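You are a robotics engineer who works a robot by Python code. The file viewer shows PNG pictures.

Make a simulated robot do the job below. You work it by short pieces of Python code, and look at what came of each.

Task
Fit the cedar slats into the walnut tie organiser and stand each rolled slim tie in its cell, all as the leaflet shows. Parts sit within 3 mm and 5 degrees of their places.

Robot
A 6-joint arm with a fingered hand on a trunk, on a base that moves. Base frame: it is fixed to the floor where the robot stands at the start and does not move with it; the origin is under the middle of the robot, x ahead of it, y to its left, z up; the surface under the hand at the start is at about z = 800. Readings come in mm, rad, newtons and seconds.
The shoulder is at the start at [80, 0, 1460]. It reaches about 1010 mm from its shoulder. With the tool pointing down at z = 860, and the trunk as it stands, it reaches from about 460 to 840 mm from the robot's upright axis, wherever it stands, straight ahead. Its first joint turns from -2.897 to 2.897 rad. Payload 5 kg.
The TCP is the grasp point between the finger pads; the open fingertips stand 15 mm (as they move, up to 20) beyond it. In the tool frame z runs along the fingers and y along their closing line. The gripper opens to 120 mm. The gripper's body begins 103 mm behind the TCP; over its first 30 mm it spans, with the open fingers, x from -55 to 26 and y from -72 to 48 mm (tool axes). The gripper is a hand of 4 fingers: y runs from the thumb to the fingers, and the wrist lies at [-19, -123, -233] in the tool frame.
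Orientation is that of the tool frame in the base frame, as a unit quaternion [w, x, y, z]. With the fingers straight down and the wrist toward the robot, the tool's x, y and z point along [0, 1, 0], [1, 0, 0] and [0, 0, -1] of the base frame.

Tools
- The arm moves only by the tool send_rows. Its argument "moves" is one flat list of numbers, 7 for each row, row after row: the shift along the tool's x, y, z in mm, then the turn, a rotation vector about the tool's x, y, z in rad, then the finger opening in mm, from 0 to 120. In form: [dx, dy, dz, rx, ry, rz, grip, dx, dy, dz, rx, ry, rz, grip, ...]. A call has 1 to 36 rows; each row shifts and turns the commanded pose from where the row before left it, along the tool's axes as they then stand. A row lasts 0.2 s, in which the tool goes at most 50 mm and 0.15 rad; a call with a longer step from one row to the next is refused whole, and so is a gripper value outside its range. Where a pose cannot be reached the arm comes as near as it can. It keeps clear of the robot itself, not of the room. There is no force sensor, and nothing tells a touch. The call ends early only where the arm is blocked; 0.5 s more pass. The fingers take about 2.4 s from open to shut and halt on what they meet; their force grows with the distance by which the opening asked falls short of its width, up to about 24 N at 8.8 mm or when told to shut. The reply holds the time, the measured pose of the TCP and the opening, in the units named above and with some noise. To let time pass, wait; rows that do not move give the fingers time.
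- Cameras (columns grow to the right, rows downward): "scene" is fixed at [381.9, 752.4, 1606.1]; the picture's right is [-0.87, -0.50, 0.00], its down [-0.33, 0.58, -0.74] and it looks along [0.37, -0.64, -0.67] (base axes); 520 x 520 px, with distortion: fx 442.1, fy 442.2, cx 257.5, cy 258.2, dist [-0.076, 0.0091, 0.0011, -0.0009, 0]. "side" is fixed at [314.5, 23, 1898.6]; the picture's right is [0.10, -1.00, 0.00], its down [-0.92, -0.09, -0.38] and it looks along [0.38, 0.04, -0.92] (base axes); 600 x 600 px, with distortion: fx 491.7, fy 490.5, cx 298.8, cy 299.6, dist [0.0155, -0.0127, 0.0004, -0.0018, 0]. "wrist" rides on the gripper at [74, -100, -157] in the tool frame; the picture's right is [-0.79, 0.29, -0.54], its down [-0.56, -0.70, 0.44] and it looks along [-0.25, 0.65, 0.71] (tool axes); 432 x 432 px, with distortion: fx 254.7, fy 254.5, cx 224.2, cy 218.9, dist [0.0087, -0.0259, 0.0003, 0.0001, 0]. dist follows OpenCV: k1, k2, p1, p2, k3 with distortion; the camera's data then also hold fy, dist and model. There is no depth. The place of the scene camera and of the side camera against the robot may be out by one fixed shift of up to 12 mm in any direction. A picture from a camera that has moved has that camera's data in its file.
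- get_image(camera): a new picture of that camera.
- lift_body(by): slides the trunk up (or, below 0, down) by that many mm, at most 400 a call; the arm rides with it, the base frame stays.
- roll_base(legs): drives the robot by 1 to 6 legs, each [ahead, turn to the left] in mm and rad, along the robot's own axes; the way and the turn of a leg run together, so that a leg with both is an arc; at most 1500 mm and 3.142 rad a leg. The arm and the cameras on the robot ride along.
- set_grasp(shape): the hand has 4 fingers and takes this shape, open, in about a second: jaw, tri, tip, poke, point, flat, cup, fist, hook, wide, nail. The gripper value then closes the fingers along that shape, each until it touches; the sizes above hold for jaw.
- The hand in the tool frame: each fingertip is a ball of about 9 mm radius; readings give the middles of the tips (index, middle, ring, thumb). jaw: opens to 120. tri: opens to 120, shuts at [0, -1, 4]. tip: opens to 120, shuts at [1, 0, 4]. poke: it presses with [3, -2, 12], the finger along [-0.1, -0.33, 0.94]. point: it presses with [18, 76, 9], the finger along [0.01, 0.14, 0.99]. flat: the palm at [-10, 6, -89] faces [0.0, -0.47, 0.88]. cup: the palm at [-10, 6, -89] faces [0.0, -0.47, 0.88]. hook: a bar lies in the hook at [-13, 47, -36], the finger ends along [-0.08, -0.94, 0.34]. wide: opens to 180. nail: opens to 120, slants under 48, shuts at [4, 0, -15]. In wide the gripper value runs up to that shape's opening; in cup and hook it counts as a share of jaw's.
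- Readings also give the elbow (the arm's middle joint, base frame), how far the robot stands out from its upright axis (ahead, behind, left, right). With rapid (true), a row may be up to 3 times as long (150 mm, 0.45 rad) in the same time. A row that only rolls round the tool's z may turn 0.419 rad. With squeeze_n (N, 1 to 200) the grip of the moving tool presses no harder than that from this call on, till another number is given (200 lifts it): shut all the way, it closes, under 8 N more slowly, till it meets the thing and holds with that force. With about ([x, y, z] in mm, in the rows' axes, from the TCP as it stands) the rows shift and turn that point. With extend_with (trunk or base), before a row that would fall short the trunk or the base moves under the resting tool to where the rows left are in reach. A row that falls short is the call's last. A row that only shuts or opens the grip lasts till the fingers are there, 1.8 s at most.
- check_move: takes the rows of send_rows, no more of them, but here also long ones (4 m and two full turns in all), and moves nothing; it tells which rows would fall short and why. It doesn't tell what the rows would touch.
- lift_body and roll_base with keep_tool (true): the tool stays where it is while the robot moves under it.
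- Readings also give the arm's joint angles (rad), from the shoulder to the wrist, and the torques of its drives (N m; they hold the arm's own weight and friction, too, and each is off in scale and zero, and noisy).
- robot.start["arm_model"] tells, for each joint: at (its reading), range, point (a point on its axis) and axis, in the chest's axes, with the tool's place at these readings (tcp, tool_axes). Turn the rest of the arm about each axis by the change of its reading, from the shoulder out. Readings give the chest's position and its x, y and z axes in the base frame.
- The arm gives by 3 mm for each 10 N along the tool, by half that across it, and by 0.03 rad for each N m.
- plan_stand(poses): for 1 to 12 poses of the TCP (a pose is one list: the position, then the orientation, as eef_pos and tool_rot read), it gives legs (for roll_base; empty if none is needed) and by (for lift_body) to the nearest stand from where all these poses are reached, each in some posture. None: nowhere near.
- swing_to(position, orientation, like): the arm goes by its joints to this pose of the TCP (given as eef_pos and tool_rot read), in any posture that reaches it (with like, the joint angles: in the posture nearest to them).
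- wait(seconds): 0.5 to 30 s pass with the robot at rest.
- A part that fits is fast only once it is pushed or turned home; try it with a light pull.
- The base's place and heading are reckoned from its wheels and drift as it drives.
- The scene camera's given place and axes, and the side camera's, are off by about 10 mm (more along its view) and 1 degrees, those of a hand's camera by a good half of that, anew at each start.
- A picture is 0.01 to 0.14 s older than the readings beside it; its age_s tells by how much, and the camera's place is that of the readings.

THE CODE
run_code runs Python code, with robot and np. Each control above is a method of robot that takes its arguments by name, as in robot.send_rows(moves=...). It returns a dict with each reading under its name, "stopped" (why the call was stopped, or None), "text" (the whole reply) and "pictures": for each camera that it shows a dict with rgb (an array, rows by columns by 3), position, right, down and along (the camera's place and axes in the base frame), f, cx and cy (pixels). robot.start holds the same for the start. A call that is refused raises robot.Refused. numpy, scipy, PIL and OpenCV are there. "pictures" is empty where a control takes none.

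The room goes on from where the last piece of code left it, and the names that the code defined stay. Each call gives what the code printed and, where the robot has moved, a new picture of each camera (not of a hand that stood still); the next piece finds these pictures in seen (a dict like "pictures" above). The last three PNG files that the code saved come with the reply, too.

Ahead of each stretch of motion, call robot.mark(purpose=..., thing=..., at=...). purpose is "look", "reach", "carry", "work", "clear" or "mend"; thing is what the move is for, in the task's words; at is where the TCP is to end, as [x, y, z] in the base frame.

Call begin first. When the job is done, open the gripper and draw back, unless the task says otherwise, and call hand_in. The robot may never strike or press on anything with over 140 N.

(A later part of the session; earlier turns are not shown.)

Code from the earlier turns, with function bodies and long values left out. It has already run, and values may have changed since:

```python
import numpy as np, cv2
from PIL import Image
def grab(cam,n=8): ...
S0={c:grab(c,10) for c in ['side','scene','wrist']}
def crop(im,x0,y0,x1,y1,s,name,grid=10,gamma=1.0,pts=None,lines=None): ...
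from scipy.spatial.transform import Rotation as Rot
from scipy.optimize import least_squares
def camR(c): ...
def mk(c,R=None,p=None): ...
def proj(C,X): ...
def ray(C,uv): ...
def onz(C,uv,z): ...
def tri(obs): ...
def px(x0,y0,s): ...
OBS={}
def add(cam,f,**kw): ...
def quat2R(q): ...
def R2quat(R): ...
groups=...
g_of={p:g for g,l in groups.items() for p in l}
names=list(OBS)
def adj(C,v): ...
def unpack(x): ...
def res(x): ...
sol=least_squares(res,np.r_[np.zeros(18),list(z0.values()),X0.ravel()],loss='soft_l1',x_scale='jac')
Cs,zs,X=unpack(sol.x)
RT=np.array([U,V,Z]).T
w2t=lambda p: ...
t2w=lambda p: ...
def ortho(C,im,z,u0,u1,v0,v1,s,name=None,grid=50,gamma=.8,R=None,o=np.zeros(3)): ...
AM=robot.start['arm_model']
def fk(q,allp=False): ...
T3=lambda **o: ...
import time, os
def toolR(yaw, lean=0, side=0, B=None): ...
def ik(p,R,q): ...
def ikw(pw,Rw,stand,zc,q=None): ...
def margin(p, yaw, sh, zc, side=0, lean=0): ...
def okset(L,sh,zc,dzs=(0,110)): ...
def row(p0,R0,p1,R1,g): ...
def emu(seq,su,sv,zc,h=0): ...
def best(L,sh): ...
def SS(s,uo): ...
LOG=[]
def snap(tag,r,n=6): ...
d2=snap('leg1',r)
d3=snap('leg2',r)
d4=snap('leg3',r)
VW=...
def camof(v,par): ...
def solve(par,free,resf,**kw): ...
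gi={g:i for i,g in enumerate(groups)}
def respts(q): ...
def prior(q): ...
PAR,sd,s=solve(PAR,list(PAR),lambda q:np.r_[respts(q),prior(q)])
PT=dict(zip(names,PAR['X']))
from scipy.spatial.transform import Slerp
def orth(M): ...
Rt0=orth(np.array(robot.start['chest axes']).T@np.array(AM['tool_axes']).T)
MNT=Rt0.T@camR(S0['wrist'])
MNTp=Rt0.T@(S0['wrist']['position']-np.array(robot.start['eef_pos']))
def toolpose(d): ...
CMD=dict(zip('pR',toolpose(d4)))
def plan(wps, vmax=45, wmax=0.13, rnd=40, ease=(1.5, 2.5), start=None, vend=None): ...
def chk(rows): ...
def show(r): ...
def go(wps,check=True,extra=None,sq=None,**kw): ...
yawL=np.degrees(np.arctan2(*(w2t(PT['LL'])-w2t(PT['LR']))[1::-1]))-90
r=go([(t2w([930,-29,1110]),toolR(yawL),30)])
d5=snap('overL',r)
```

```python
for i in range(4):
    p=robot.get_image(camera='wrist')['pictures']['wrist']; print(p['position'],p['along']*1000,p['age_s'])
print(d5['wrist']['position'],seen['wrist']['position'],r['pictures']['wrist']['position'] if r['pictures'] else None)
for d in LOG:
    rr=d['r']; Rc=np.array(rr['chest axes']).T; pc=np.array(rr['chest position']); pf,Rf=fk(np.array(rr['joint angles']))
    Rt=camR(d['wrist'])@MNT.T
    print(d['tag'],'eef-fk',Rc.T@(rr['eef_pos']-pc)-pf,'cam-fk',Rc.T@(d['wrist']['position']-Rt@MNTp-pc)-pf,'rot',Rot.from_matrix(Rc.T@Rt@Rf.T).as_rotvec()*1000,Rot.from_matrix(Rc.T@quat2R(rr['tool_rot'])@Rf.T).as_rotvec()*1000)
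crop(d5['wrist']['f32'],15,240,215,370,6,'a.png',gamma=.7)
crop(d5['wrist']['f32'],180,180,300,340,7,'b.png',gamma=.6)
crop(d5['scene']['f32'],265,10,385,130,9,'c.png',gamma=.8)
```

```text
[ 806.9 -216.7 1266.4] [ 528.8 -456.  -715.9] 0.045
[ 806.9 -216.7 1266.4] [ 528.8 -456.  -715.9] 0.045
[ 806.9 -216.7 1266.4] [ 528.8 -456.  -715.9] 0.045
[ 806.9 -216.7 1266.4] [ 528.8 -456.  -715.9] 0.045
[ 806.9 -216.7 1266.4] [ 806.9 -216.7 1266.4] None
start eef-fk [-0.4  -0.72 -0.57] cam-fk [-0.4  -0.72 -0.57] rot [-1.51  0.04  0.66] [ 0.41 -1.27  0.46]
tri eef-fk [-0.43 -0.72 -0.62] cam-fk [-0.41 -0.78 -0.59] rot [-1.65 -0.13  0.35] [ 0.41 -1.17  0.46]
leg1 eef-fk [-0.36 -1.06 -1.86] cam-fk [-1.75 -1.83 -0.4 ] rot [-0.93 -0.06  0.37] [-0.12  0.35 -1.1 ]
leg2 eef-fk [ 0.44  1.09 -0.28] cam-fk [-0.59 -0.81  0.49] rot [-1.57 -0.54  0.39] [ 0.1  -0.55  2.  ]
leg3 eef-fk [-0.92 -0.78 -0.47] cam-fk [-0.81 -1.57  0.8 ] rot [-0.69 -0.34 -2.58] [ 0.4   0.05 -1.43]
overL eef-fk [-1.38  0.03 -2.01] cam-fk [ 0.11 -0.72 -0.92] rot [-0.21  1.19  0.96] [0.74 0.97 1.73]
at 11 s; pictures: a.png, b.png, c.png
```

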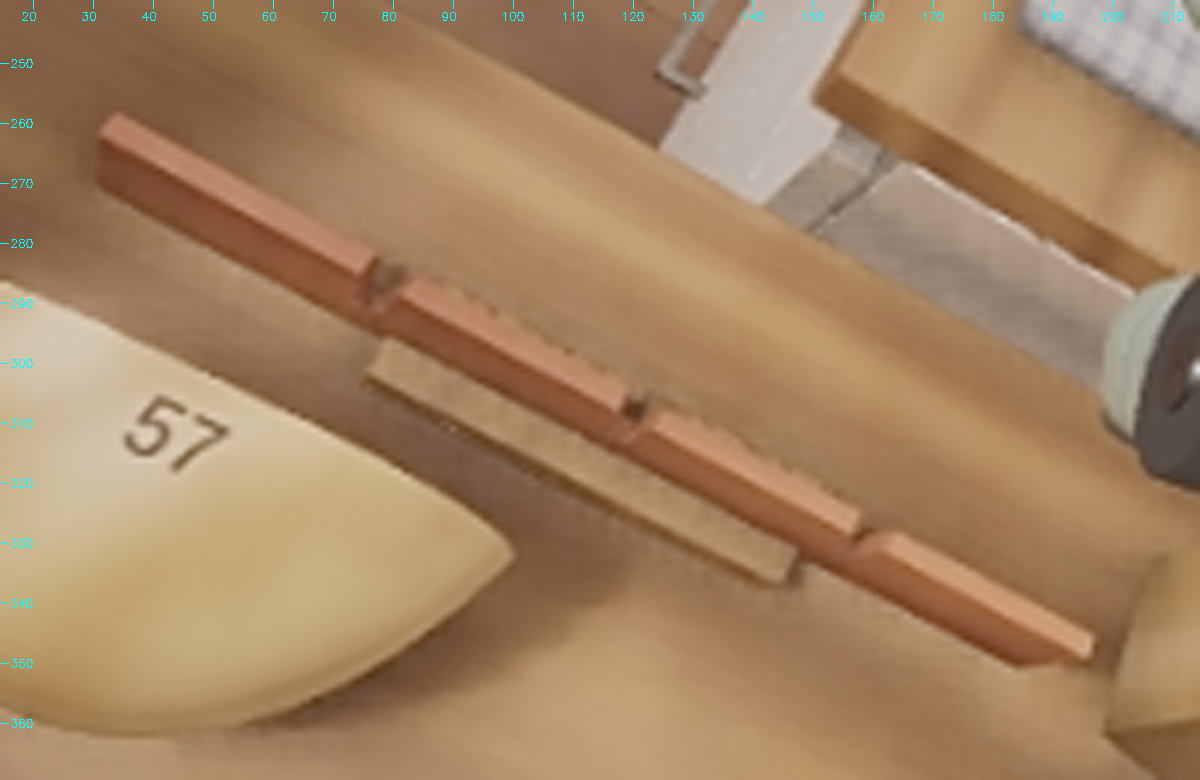

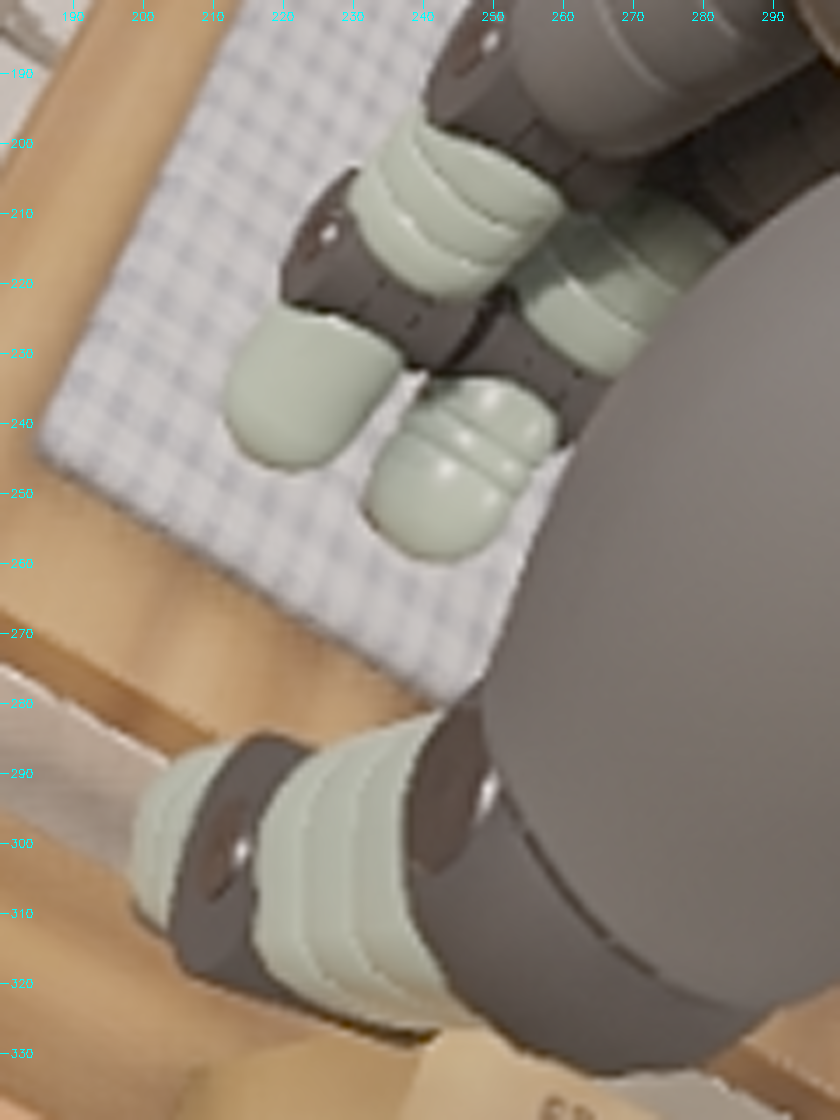

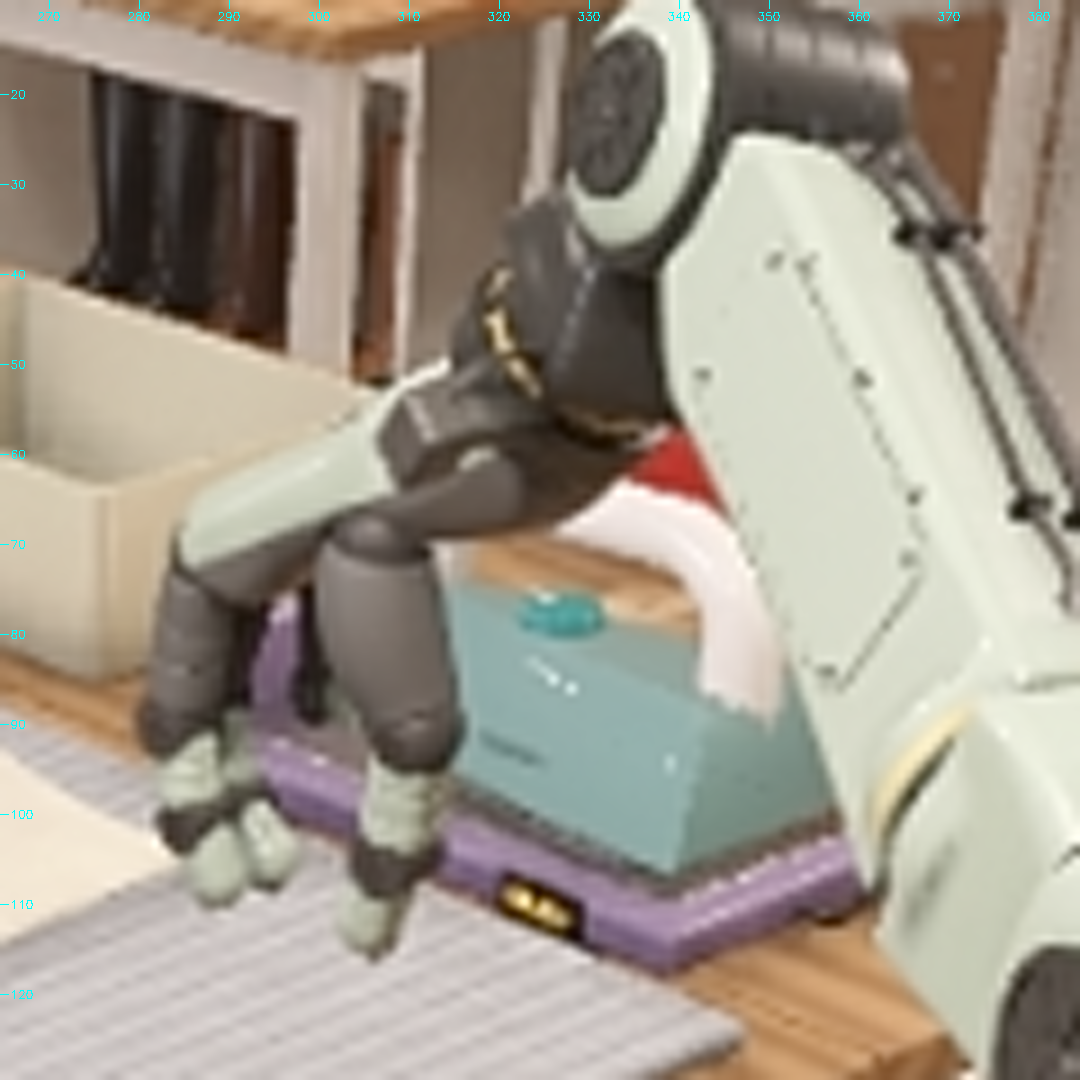

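```python
from scipy.ndimage import map_coordinates, gaussian_filter
CHEST=dict(p=np.array([210.6,194.6]),R=Rot.from_rotvec([0,0,-.0718]).as_matrix())
def fused(d):
    rr=d['r']; pf,Rf=fk(np.array(rr['joint angles'])); Rf=orth(Rf)
    Rs=[camR(d['wrist'])@MNT.T,quat2R(rr['tool_rot']),CHEST['R']@Rf]
    R=Rot.from_matrix(Rs).mean().as_matrix()
    ps=[d['wrist']['position']-R@MNTp,np.array(rr['eef_pos']),CHEST['R']@(pf+[-.4,-.5,-.6])+np.r_[CHEST['p'],rr['chest position'][2]]]
    return np.mean(ps,0),R
def addview(name,d):
    p,R=fused(d); d['p'],d['R']=p,R
    VW[name]=dict(c=d['wrist'],kind='wrist',base=3,C0=mk(d['wrist'],R@MNT,p+R@MNTp),jit='j'+name,d=d); PAR['j'+name]=np.zeros(6)
addview('w4',d4); addview('w5',d5)
def pose(v): return t2w(v[:3]),RT@Rot.from_rotvec(v[3:6]).as_matrix()
def boxmodel(q):
    a,b,H,w,l,D,gw,pitch=q['boxd']; ai,bi=a-w-l,b-w-l; E=[];B=[]
    for s in(-1,1):
        E+=[((s*a,-b,0),(s*a,b,0)),((-a,s*b,0),(a,s*b,0)),((s*a,-b,-H),(s*a,b,-H)),((-a,s*b,-H),(a,s*b,-H))]
        for t in(-1,1): E.append(((s*a,t*b,0),(s*a,t*b,-H)))
        B+=[((s*(a-w),-b,-H),(s*a,b,0)),((-a,s*(b-w),-H),(a,s*b,0))]
        ed=[-bi]+[k*pitch+t*gw/2 for k in(-1,0,1) for t in(-1,1)]+[bi]
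        for y0,y1 in zip(ed[::2],ed[1::2]):
            E+=[((s*ai,y0,0),(s*ai,y1,0)),((s*ai,y0,-D),(s*ai,y1,-D))]; B.append(((s*ai,y0,-D),(s*(a-w),y1,0)))
        for y in ed[1:-1]: E+=[((s*ai,y,0),(s*(a-w),y,0)),((s*ai,y,0),(s*ai,y,-D))]
        for k in(-1,0,1): E.append(((s*(a-w),k*pitch-gw/2,0),(s*(a-w),k*pitch+gw/2,0)))
        ed=[-ai,-gw/2,gw/2,ai]
        for x0,x1 in zip(ed[::2],ed[1::2]):
            E+=[((x0,s*bi,0),(x1,s*bi,0)),((x0,s*bi,-D),(x1,s*bi,-D))]; B.append(((x0,s*bi,-D),(x1,s*(b-w),0)))
        for x in ed[1:-1]: E+=[((x,s*bi,0),(x,s*(b-w),0)),((x,s*bi,0),(x,s*bi,-D))]
        E.append(((-gw/2,s*(b-w),0),(gw/2,s*(b-w),0)))
    B.append(((-a,-b,-H),(a,b,-D)))
    return np.array(E,float),np.array(B,float)
def longmodel(q):
    L,t,h,nw,nd=q['longd']; pitch=q['boxd'][7]; E=[];B=[]
    ed=[-L/2]+[k*pitch+s*nw/2 for k in(-1,0,1) for s in(-1,1)]+[L/2]
    for y0,y1 in zip(ed[::2],ed[1::2]):
        B.append(((-t/2,y0,-nd),(t/2,y1,0)))
        for s in(-1,1): E.append(((s*t/2,y0,0),(s*t/2,y1,0)))
    for y in ed:
        E.append(((-t/2,y,0),(t/2,y,0)))
        for s in(-1,1): E.append(((s*t/2,y,0),(s*t/2,y,-h if abs(y)>L/2-1 else -nd)))
    for s in(-1,1): E+=[((s*t/2,-L/2,-h),(s*t/2,L/2,-h)),((-t/2,s*L/2,-h),(t/2,s*L/2,-h))]
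    B.append(((-t/2,-L/2,-h),(t/2,L/2,-nd)))
    return np.array(E,float),np.array(B,float)
def shortmodel(q):
    L,t,h,nw,nd=q['shortd']; E=[];B=[]
    for s in(-1,1):
        E.append(((-L/2,s*t/2,0),(L/2,s*t/2,0))); E.append(((s*L/2,-t/2,0),(s*L/2,t/2,0))); E.append(((s*L/2,-t/2,-h),(s*L/2,t/2,-h)))
        E.append(((-nw/2,s*t/2,-h+nd),(nw/2,s*t/2,-h+nd)))
        B.append(((s*nw/2,-t/2,-h),(s*L/2,t/2,-h+nd)))
        for k in(-1,1):
            E+=[((s*L/2,k*t/2,0),(s*L/2,k*t/2,-h)),((s*nw/2,k*t/2,-h),(s*L/2,k*t/2,-h)),((s*nw/2,k*t/2,-h),(s*nw/2,k*t/2,-h+nd))]
    B.append(((-L/2,-t/2,-h+nd),(L/2,t/2,0)))
    return np.array(E,float),np.array(B,float)
MOD=dict(box=boxmodel,long=longmodel,short=shortmodel)
def objpose(o,q): return o['pose'](q) if callable(o['pose']) else pose(q[o['pose']])
def wedges(o,q):
    E,_=MOD[o['m']](q); p,R=objpose(o,q); return E@R.T+p
def occluded(C,Xw,objs,q,extra=()):
    occ=np.zeros(len(Xw),bool); L=[(objpose(o,q),MOD[o['m']](q)[1]) for o in objs]+[((np.zeros(3),RT),np.array([e],float)) for e in extra]
    for (p,R),B in L:
        Xo=(Xw-p)@R; co=(C['p']-p)@R; dd=co-Xo; n=np.linalg.norm(dd,axis=1,keepdims=True); dd=dd/n; dd[np.abs(dd)<1e-9]=1e-9
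        for b in B:
            lo=b.min(0)+.03;hi=b.max(0)-.03; t1=(lo-Xo)/dd;t2=(hi-Xo)/dd
            tn=np.minimum(t1,t2).max(1);tf=np.maximum(t1,t2).min(1); occ|=(tf>tn)&(tf>.02)
    return occ
def inpoly(uv,polys):
    m=np.zeros(len(uv),bool)
    for P_ in polys:
        P_=np.array(P_,np.float32); m|=np.array([cv2.pointPolygonTest(P_,(float(a),float(b)),False)>=0 for a,b in uv])
    return m
def samples(vn,o,objs,q,step=2.,mar=1.2,extra=(),mask=()):
    C=camof(VW[vn],q); E=wedges(o,q); idx=[];ts=[]
    for i,e in enumerate(E):
        if (((e-C['p'])@C['R'])[:,2]<30).any(): continue
        uv=proj(C,e); Ln=np.linalg.norm(uv[1]-uv[0])
        if Ln<2*mar+.2 or Ln>2000: continue
        n=max(1,int((Ln-2*mar)/step)); t=(mar+(np.arange(n)+.5)*(Ln-2*mar)/n)/Ln; idx+=[i]*n; ts+=list(t)
    idx=np.array(idx,int);ts=np.array(ts); Xw=E[idx,0]*(1-ts[:,None])+E[idx,1]*ts[:,None]
    uv=proj(C,Xw); dE=E[idx,1]-E[idx,0]; tg=proj(C,Xw+dE/np.linalg.norm(dE,axis=1,keepdims=True)*.1)-uv; tg/=np.linalg.norm(tg,axis=1,keepdims=True)+1e-12
    Hh,Ww=VW[vn]['c']['f32'].shape[:2]; Yc=(Xw-C['p'])@C['R']
    ok=~occluded(C,Xw,objs,q,extra)&(uv[:,0]>3)&(uv[:,0]<Ww-4)&(uv[:,1]>3)&(uv[:,1]<Hh-4)&(np.abs(Yc[:,:2]/Yc[:,2:]).max(1)<1.1)
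    if len(mask): ok&=~inpoly(uv,mask)
    return idx[ok],ts[ok],uv[ok],tg[ok]
def measure(vn,o,objs,q,rad=1.5,thr=7,**kw):
    idx,ts,uv,tg=samples(vn,o,objs,q,**kw); nr=np.c_[-tg[:,1],tg[:,0]]; im=VW[vn]['c']['f32']
    if 'spl' not in VW[vn]:
        from scipy.ndimage import spline_filter
        VW[vn]['spl']=[spline_filter(im[...,c].astype(float),3) for c in range(3)]
    ss=np.arange(-rad-.8,rad+.81,.1); tt=np.array([-.8,0,.8])
    G=uv[:,None,None,:]+ss[None,:,None,None]*nr[:,None,None,:]+tt[None,None,:,None]*tg[:,None,None,:]
    pr=np.stack([map_coordinates(VW[vn]['spl'][c],[G[...,1],G[...,0]],order=3,prefilter=False,mode='nearest').mean(2) for c in range(3)],-1)
    g=np.linalg.norm(pr[:,12:]-pr[:,:-12],axis=2)/1.2/1.732; sc=ss[6:-6]
    pk=(g[:,1:-1]>=g[:,2:])&(g[:,1:-1]>g[:,:-2]); score=np.where(pk,g[:,1:-1]*np.exp(-(sc[1:-1]/rad)**2),0)
    j=score.argmax(1)+1; ar=np.arange(len(j)); gm=g[ar,j]; ok=(score.max(1)>0)&(gm>thr)
    den=g[ar,j-1]-2*gm+g[ar,j+1]; off=sc[j]+.05*(g[ar,j-1]-g[ar,j+1])/np.where(den==0,-1,den)
    cnt=np.bincount(idx[ok],minlength=idx.max()+1 if len(idx) else 1)[idx[ok]]
    return dict(vn=vn,o=o,idx=idx[ok],t=ts[ok],uv=(uv+off[:,None]*nr)[ok],n=nr[ok],w=np.minimum(1,gm[ok]/20)/.3/np.sqrt(1+cnt/6))
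def resedge(q,M):
    out=[];cache={}
    for m in M:
        if not len(m['idx']): continue
        if id(m['o']) not in cache: cache[id(m['o'])]=wedges(m['o'],q)
        E=cache[id(m['o'])]; Xw=E[m['idx'],0]*(1-m['t'][:,None])+E[m['idx'],1]*m['t'][:,None]
        out.append(((proj(camof(VW[m['vn']],q),Xw)-m['uv'])*m['n']).sum(1)*m['w'])
    return np.concatenate(out)
def overlay(vn,objs,q,box,s,name,gamma=.65,M=None,extra=(),allobjs=None,mask=()):
    pts=[]
    for o in objs:
        pts+=list(samples(vn,o,allobjs or objs,q,step=max(.5,5/s),mar=0,extra=extra,mask=mask)[2])
    crop(VW[vn]['c']['f32'],*box,s,name,gamma=gamma,grid=10 if s>4.5 else 20); c=np.array(Image.open(name))
    T=lambda u,v:(int(round((u-box[0]+.5)*s-.5)),int(round((v-box[1]+.5)*s-.5)))
    for u,v in pts: cv2.circle(c,T(u,v),1,(0,255,0),-1)
    for m in M or []:
        if m['vn']==vn:
            for u,v in m['uv']: cv2.circle(c,T(u,v),1,(0,80,255),-1)
    Image.fromarray(c).save(name)
PAR['boxd']=np.array([78,147,53,8,4,43,8,68.5]); PAR['box']=np.array([618.8,368.8,854.1,0,0,0.003])
PAR['longd']=np.array([276,6.5,40,8,20.]); PAR['long0']=np.array([944,-7.5,846,0,0,-.025])
PAR['shortd']=np.array([137,6.5,42,8,20.])
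for i,v in enumerate((-94.6,-128.3,-161.9)): PAR['s%d0'%(i+1)]=np.array([748.2,v,850.2,0,0,.014])
oBox=dict(m='box',pose='box'); oL0=dict(m='long',pose='long0'); oS0=[dict(m='short',pose='s%d0'%i) for i in(1,2,3)]
overlay('w5',[oL0],PAR,(15,240,215,370),6,'a.png'); overlay('w3',[oBox],PAR,(5,320,165,432),7,'b.png'); overlay('w2',[oBox],PAR,(115,185,230,370),7,'c.png')
```

```text
at 11 s; pictures: a.png, b.png, c.png
```

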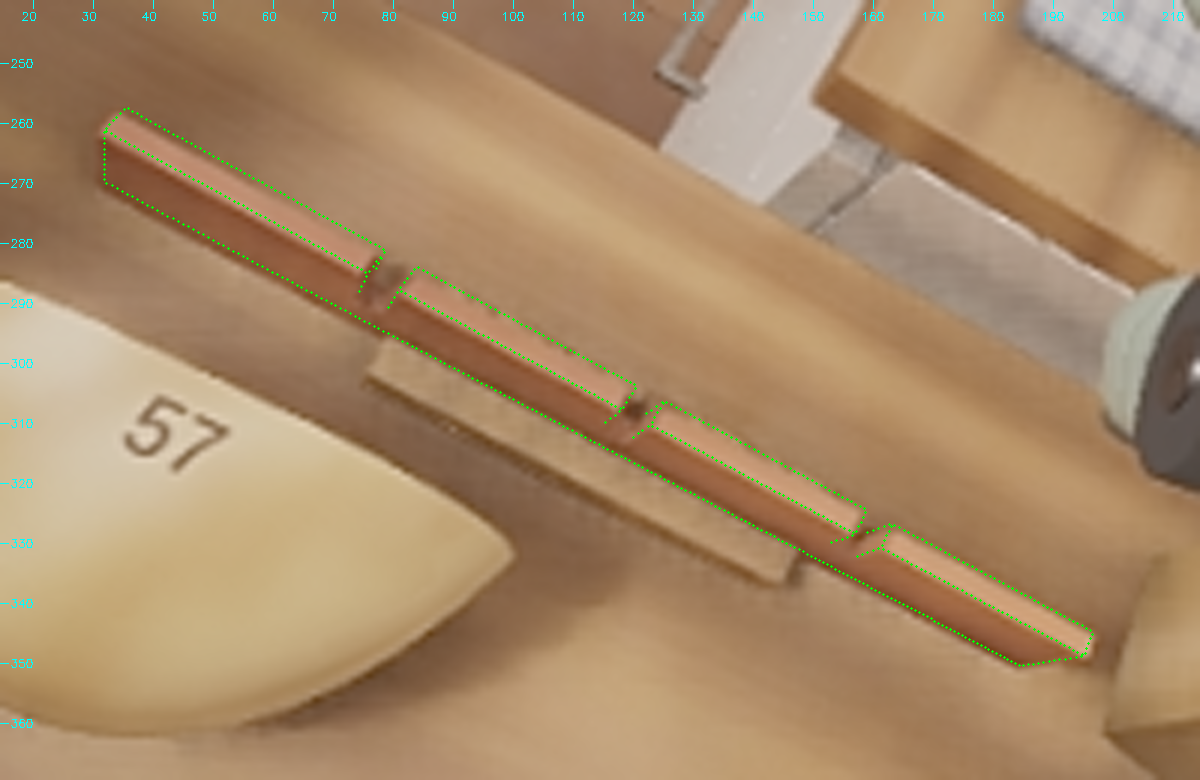

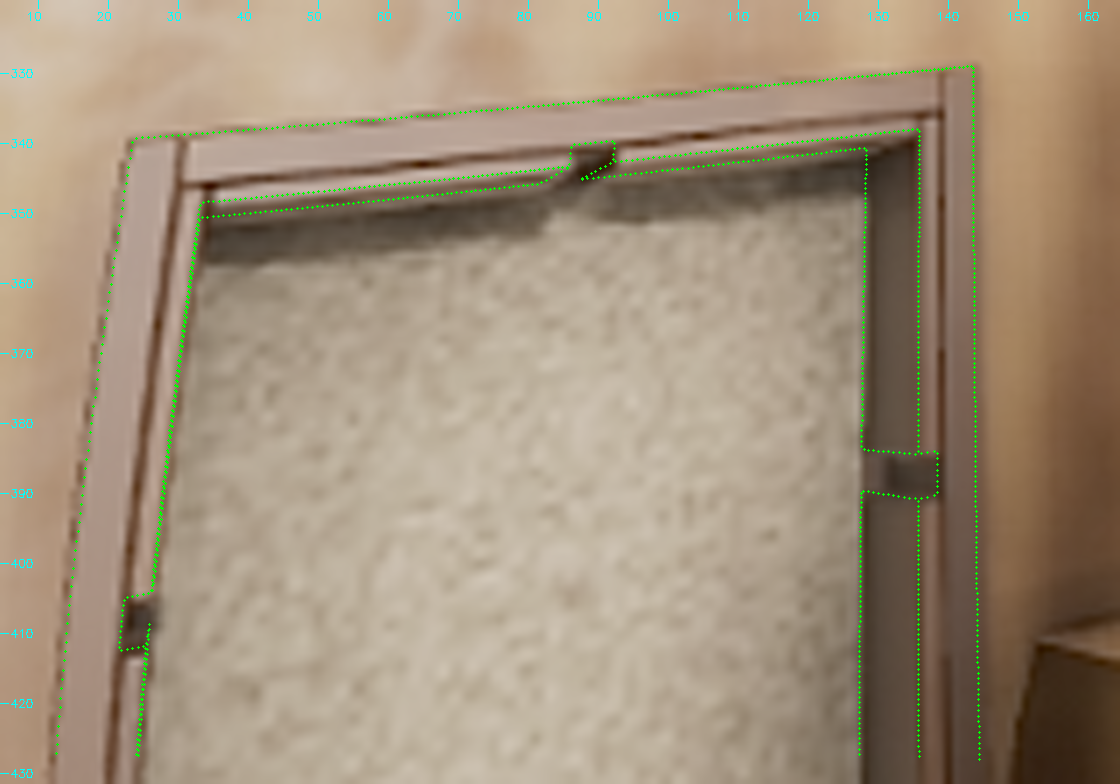

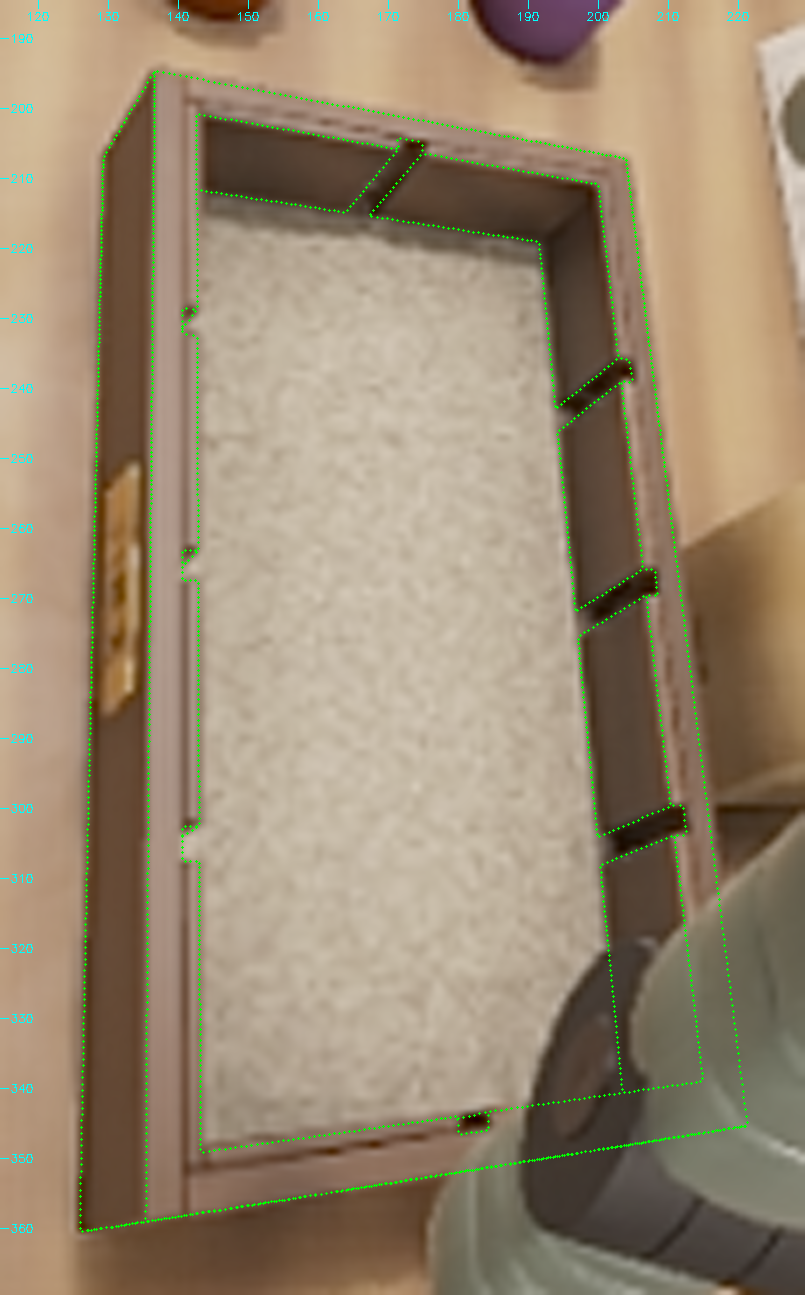

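```python
r=robot.lift_body(by=-155); CMD['p']=CMD['p']+[0,0,-155]; show(r); d6=snap('overL2',r); addview('w6',d6)
overlay('w6',[oL0],PAR,(0,150,300,432),4,'a.png')
crop(d6['scene']['f32'],250,80,380,230,7,'b.png',gamma=.8)
```

```text
t 13.7 tcp(table) [930.9 -29.2 955. ] err [ 0.9 -0.2  0. ] rot err mrad [-1.6  1.2  6.3] w 30.5 stopped None
  tips [[11.8, 24.9, 4.6], [-10.3, 23.8, 4.8], [-32.8, -8.0, -64.3], [0.0, -25.2, 2.7]] q [0.738, 0.904, 0.0, 1.082, 0.276, -1.4, -0.431] chest z 1307.6 tq [1.51, 32.06, 1.55, 6.08, 0.54, 1.57, 0.15]
at 14 s; pictures: scene, wrist, side, a.png, b.png
```

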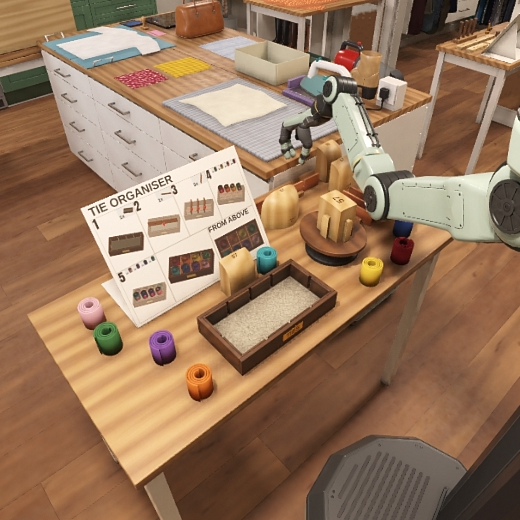

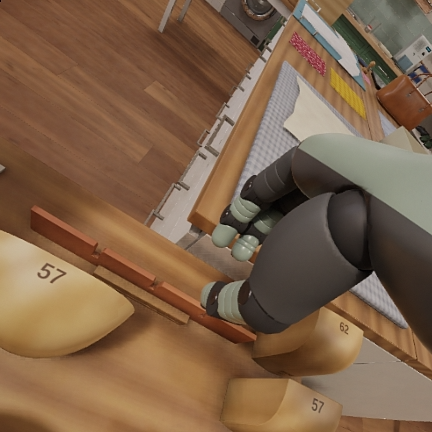

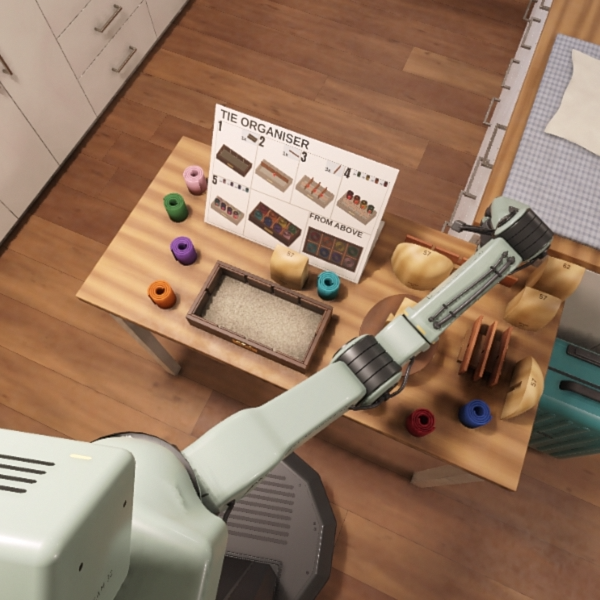

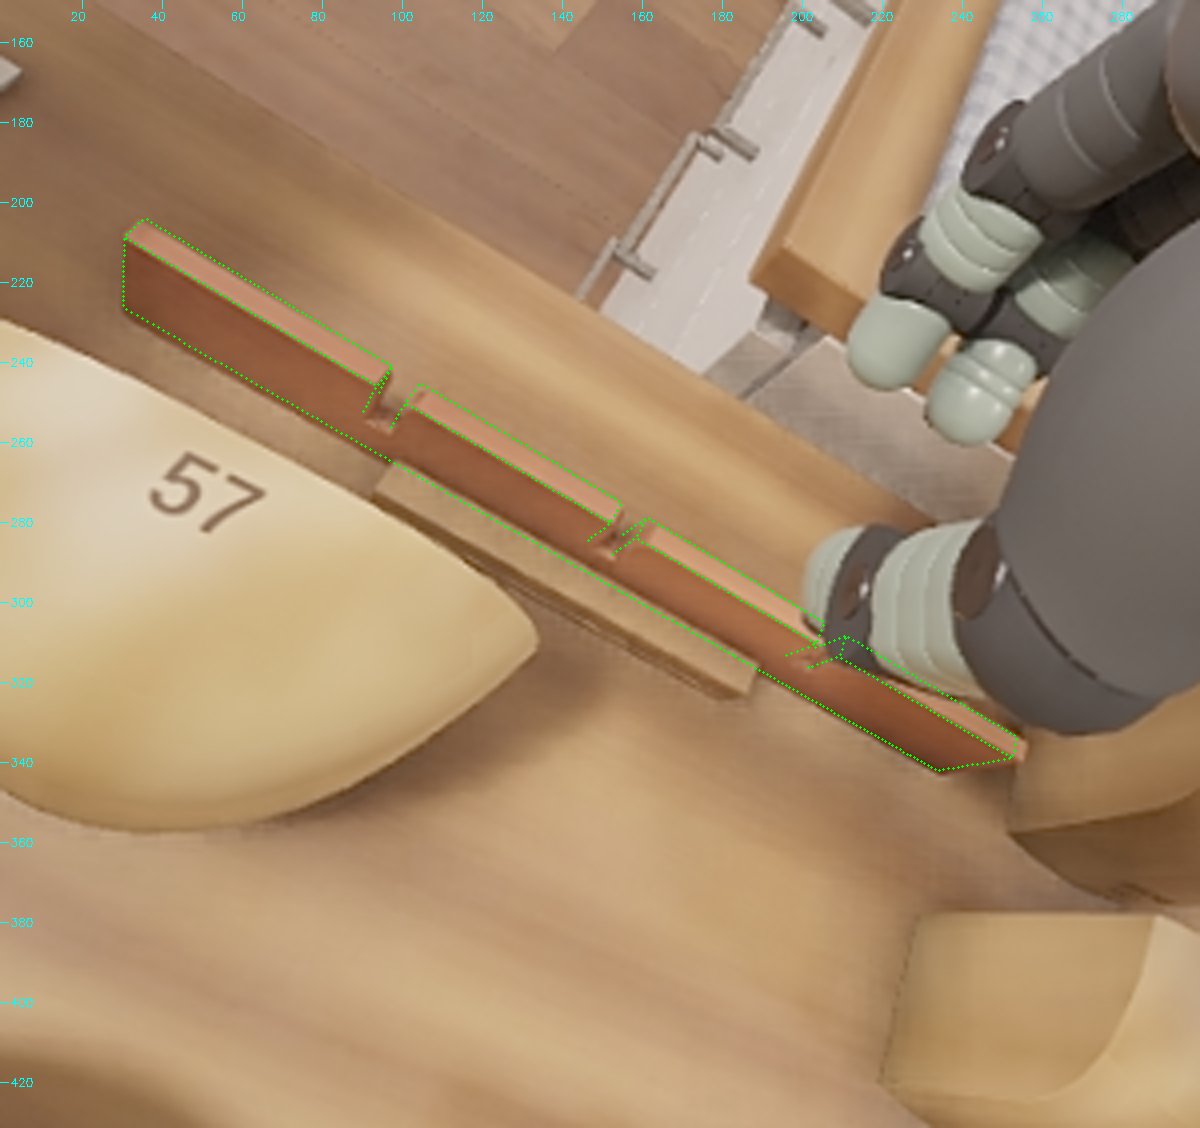

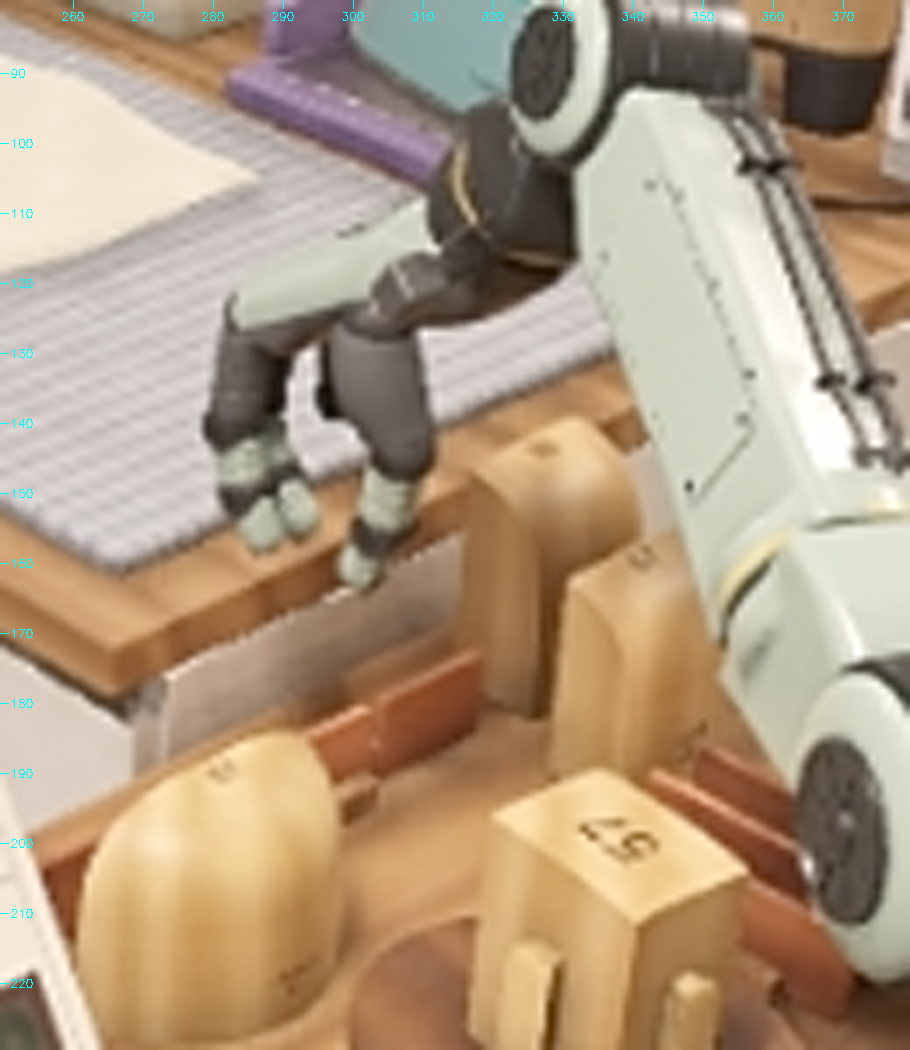

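```python
HM30=[[(196,300),(203,281),(230,275),(228,262),(208,245),(215,210),(240,175),(300,130),(432,130),(432,360),(330,320),(290,330),(260,336),(235,328),(205,322)]]
HM120=[[(173,380),(176,350),(193,318),(233,278),(248,250),(243,224),(223,208),(233,180),(300,130),(432,130),(432,360),(370,285),(280,345),(235,374),(195,388)]]
hA_side=[[(389,262),(393,245),(403,240),(425,244),(445,254),(455,264),(450,277),(430,292),(405,288)]]
hA_scene=[[(250,170),(258,215),(262,200),(275,186),(292,182),(300,195),(300,232),(240,240),(230,170)]]
key_scene=[[(316,194),(336,187),(359,203),(358,240),(316,240)]]
holderL=((925,-62,801),(962,50,813)); rack=((695,-180,801),(800,-76,813))
def holder_boxes():
    return [((925,-64,800),(940.0,52,815)),((695,-180,800),(800,-76,812))]
EX=holder_boxes()
ALL=[oBox,oL0]+oS0
JOBS=[('side',oBox,[]),('scene',oBox,[]),('w2',oBox,HM120),('w3',oBox,HM120),('w4',oBox,HM120),('wrist',oBox,HM120),
      ('w5',oL0,HM30+[[(74,293),(80,292),(150,328),(146,340),(72,304)]]),('w6',oL0,HM30+[[(90,270),(97,262),(192,315),(186,326)]]),('side',oL0,hA_side+[[(450,263),(484,273),(482,281),(450,272)]])]
for o in oS0: JOBS+=[('side',o,[]),('wrist',o,HM120),('w4',o,HM120),('scene',o,key_scene)]
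TIPS=[('w6',d6,0,(221.3,236.3)),('w6',d6,1,(241.3,250)),('scene',d5,0,(288.5,107.3)),('scene',d5,1,(294.6,105.3)),('scene',d5,3,(305.5,112.5)),('scene',d6,0,(287,155)),('scene',d6,1,(292.4,153.3)),('scene',d6,3,(301.2,160.5))]
tipc={0:[11,24.2,4.6],1:[-11,24.2,5],3:[0,-25.5,3]}
def restips(q):
    r=[]
    for vn,d,i,uv in TIPS:
        tp=np.array(tipc[i],float); 
        if d is d5 and i==3: tp=np.array([0,-27.5,3.5])
        r+=list((proj(camof(VW[vn],q),d['p']+d['R']@tp)[0]-uv)/(1.2 if vn[0]=='w' else .7))
    return np.array(r)
def prior(q):
    r=[q['side']/[.012,.012,.012,12,12,12],q['scene']/[.012,.012,.012,12,12,12],q['mount']/[.006,.006,.006,3.5,3.5,3.5],q['b0']/[8,8,.02],q['b1']/[8,8,.02],q['b2']/[3,3,.02],[(q['zs'][0]-800)/4]]
    r+=[q[v['jit']]/([.001]*3+[.5]*3 if 'd' in v else [.0015]*3+[.8]*3) for v in VW.values() if 'jit' in v]
    r+=[q['box'][3:5]/.001,q['long0'][3:5]/[.003,.03],[(q['box'][2]-q['boxd'][2]-q['zs'][0])/.5],(q['longd'][3:]-[8,20])/3,(q['shortd'][3:]-[8,20])/3]
    for i in(1,2,3): r.append(q['s%d0'%i][3:5]/[.03,.003])
    return np.concatenate(r)
t0=time.time()
for rad in (2.2,1.5,1.0):
    M=[measure(vn,o,ALL,PAR,rad=rad if vn[0]=='w' else min(rad,1.1),mask=mk_,extra=EX) for vn,o,mk_ in JOBS]
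    PAR,sd,s=solve(PAR,list(PAR),lambda q:np.r_[respts(q)*.7,resedge(q,M),restips(q),prior(q)],max_nfev=12)
    print(time.time()-t0,s.cost,len(s.fun))
def rep(keys):
    for k in keys:
        f=np.array([1000]*3+[1]*3) if k in('side','scene','mount') or k[0]=='j' else np.array([1]*3+[1000]*3) if len(PAR[k])==6 and k!='zs' else 1
        print(k,PAR[k]*f,'+-',sd[k]*f if sd else '')
rep([k for k in PAR if k!='X']); print(restips(PAR))
overlay('w6',[oL0],PAR,(20,190,270,360),5,'a.png',M=M); overlay('wrist',oS0,PAR,(135,210,225,300),12,'b.png',M=M,extra=EX); overlay('side',[oBox],PAR,(180,250,340,380),7,'c.png',M=M)
```

```text
13.589520692825317 659.4332894448994 3737
21.334611654281616 442.592740412935 3692
35.589327573776245 315.7751357914702 3684
side [-2.5   3.17 -2.25  3.19  6.91 -5.9 ] +- [1.91 2.37 3.04 3.03 2.78 3.28]
scene [ 2.97  0.11  2.62  1.52 -0.08  7.23] +- [1.78 1.9  3.08 3.89 3.87 3.09]
mount [-1.78  9.73 -0.12 -1.78  5.95 -0.3 ] +- [2.14 2.32 2.49 0.97 0.97 2.02]
b0 [-4.03  0.75  0.  ] +- [1.6  1.84 0.  ]
b1 [-4.95  2.77 -0.02] +- [1.72 2.34 0.  ]
b2 [-0.44  2.01 -0.02] +- [1.84 2.49 0.  ]
zs [802.59 854.27 859.34 850.19 846.11 963.52] +- [2.08 2.12 1.97 2.13 2.7  1.76]
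jwrist [ 0.34  0.09  0.04 -0.04  0.01 -0.21] +- [1.3  1.32 1.49 0.8  0.8  0.64]
jw2 [ 0.84  0.32 -0.13 -0.04  0.03 -0.04] +- [1.54 1.32 1.5  0.8  0.8  0.61]
jw3 [-1.89 -0.3  -0.28 -0.03  0.12 -0.51] +- [2.5  1.42 1.52 0.78 0.8  0.71]
jw4 [-0.48 -0.51  0.52  0.02 -0.12  0.31] +- [0.99 1.04 1.05 0.47 0.49 0.49]
jw5 [-0.06  0.53 -0.36 -0.4  -0.09 -0.01] +- [0.87 1.05 0.86 0.56 0.43 0.47]
boxd [ 78.54 146.86  52.42   8.35   4.88  43.38   7.76  68.03] +- [0.3  0.55 0.51 0.19 0.19 0.3  0.25 0.28]
box [617.69 366.3  855.27   0.9    0.6   -3.93] +- [2.05 1.54 1.88 1.14 1.15 3.14]
longd [272.63   5.83  43.1    9.66  20.01] +- [1.23 0.1  0.88 0.35 3.  ]
long0 [937.85  -9.59 851.5   -1.39  -0.71 -26.2 ] +- [1.43 1.08 1.81 2.57 7.09 3.42]
shortd [138.56   6.08  42.94   9.05  22.26] +- [0.73 0.12 0.61 0.99 1.15]
s10 [745.97 -97.04 849.48   6.51  -0.64   6.98] +- [1.29 1.26 1.88 6.65 2.95 4.01]
s20 [ 746.04 -131.    850.01   -3.07    0.43    1.81] +- [1.28 1.34 1.87 7.24 2.8  4.03]
s30 [ 745.49 -164.78  850.08   -0.76    0.39    6.83] +- [1.29 1.42 1.9  7.13 2.8  3.99]
jw6 [ 0.45 -0.33 -0.05  0.29  0.17 -0.03] +- [1.01 1.01 0.81 0.51 0.44 0.45]
[-0.2  -0.13 -0.17  0.17  0.77 -0.18  0.15 -0.08 -0.68 -1.2   0.21  0.97  0.04  0.24  0.32 -0.16]
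at 14 s; pictures: a.png, b.png, c.png
```

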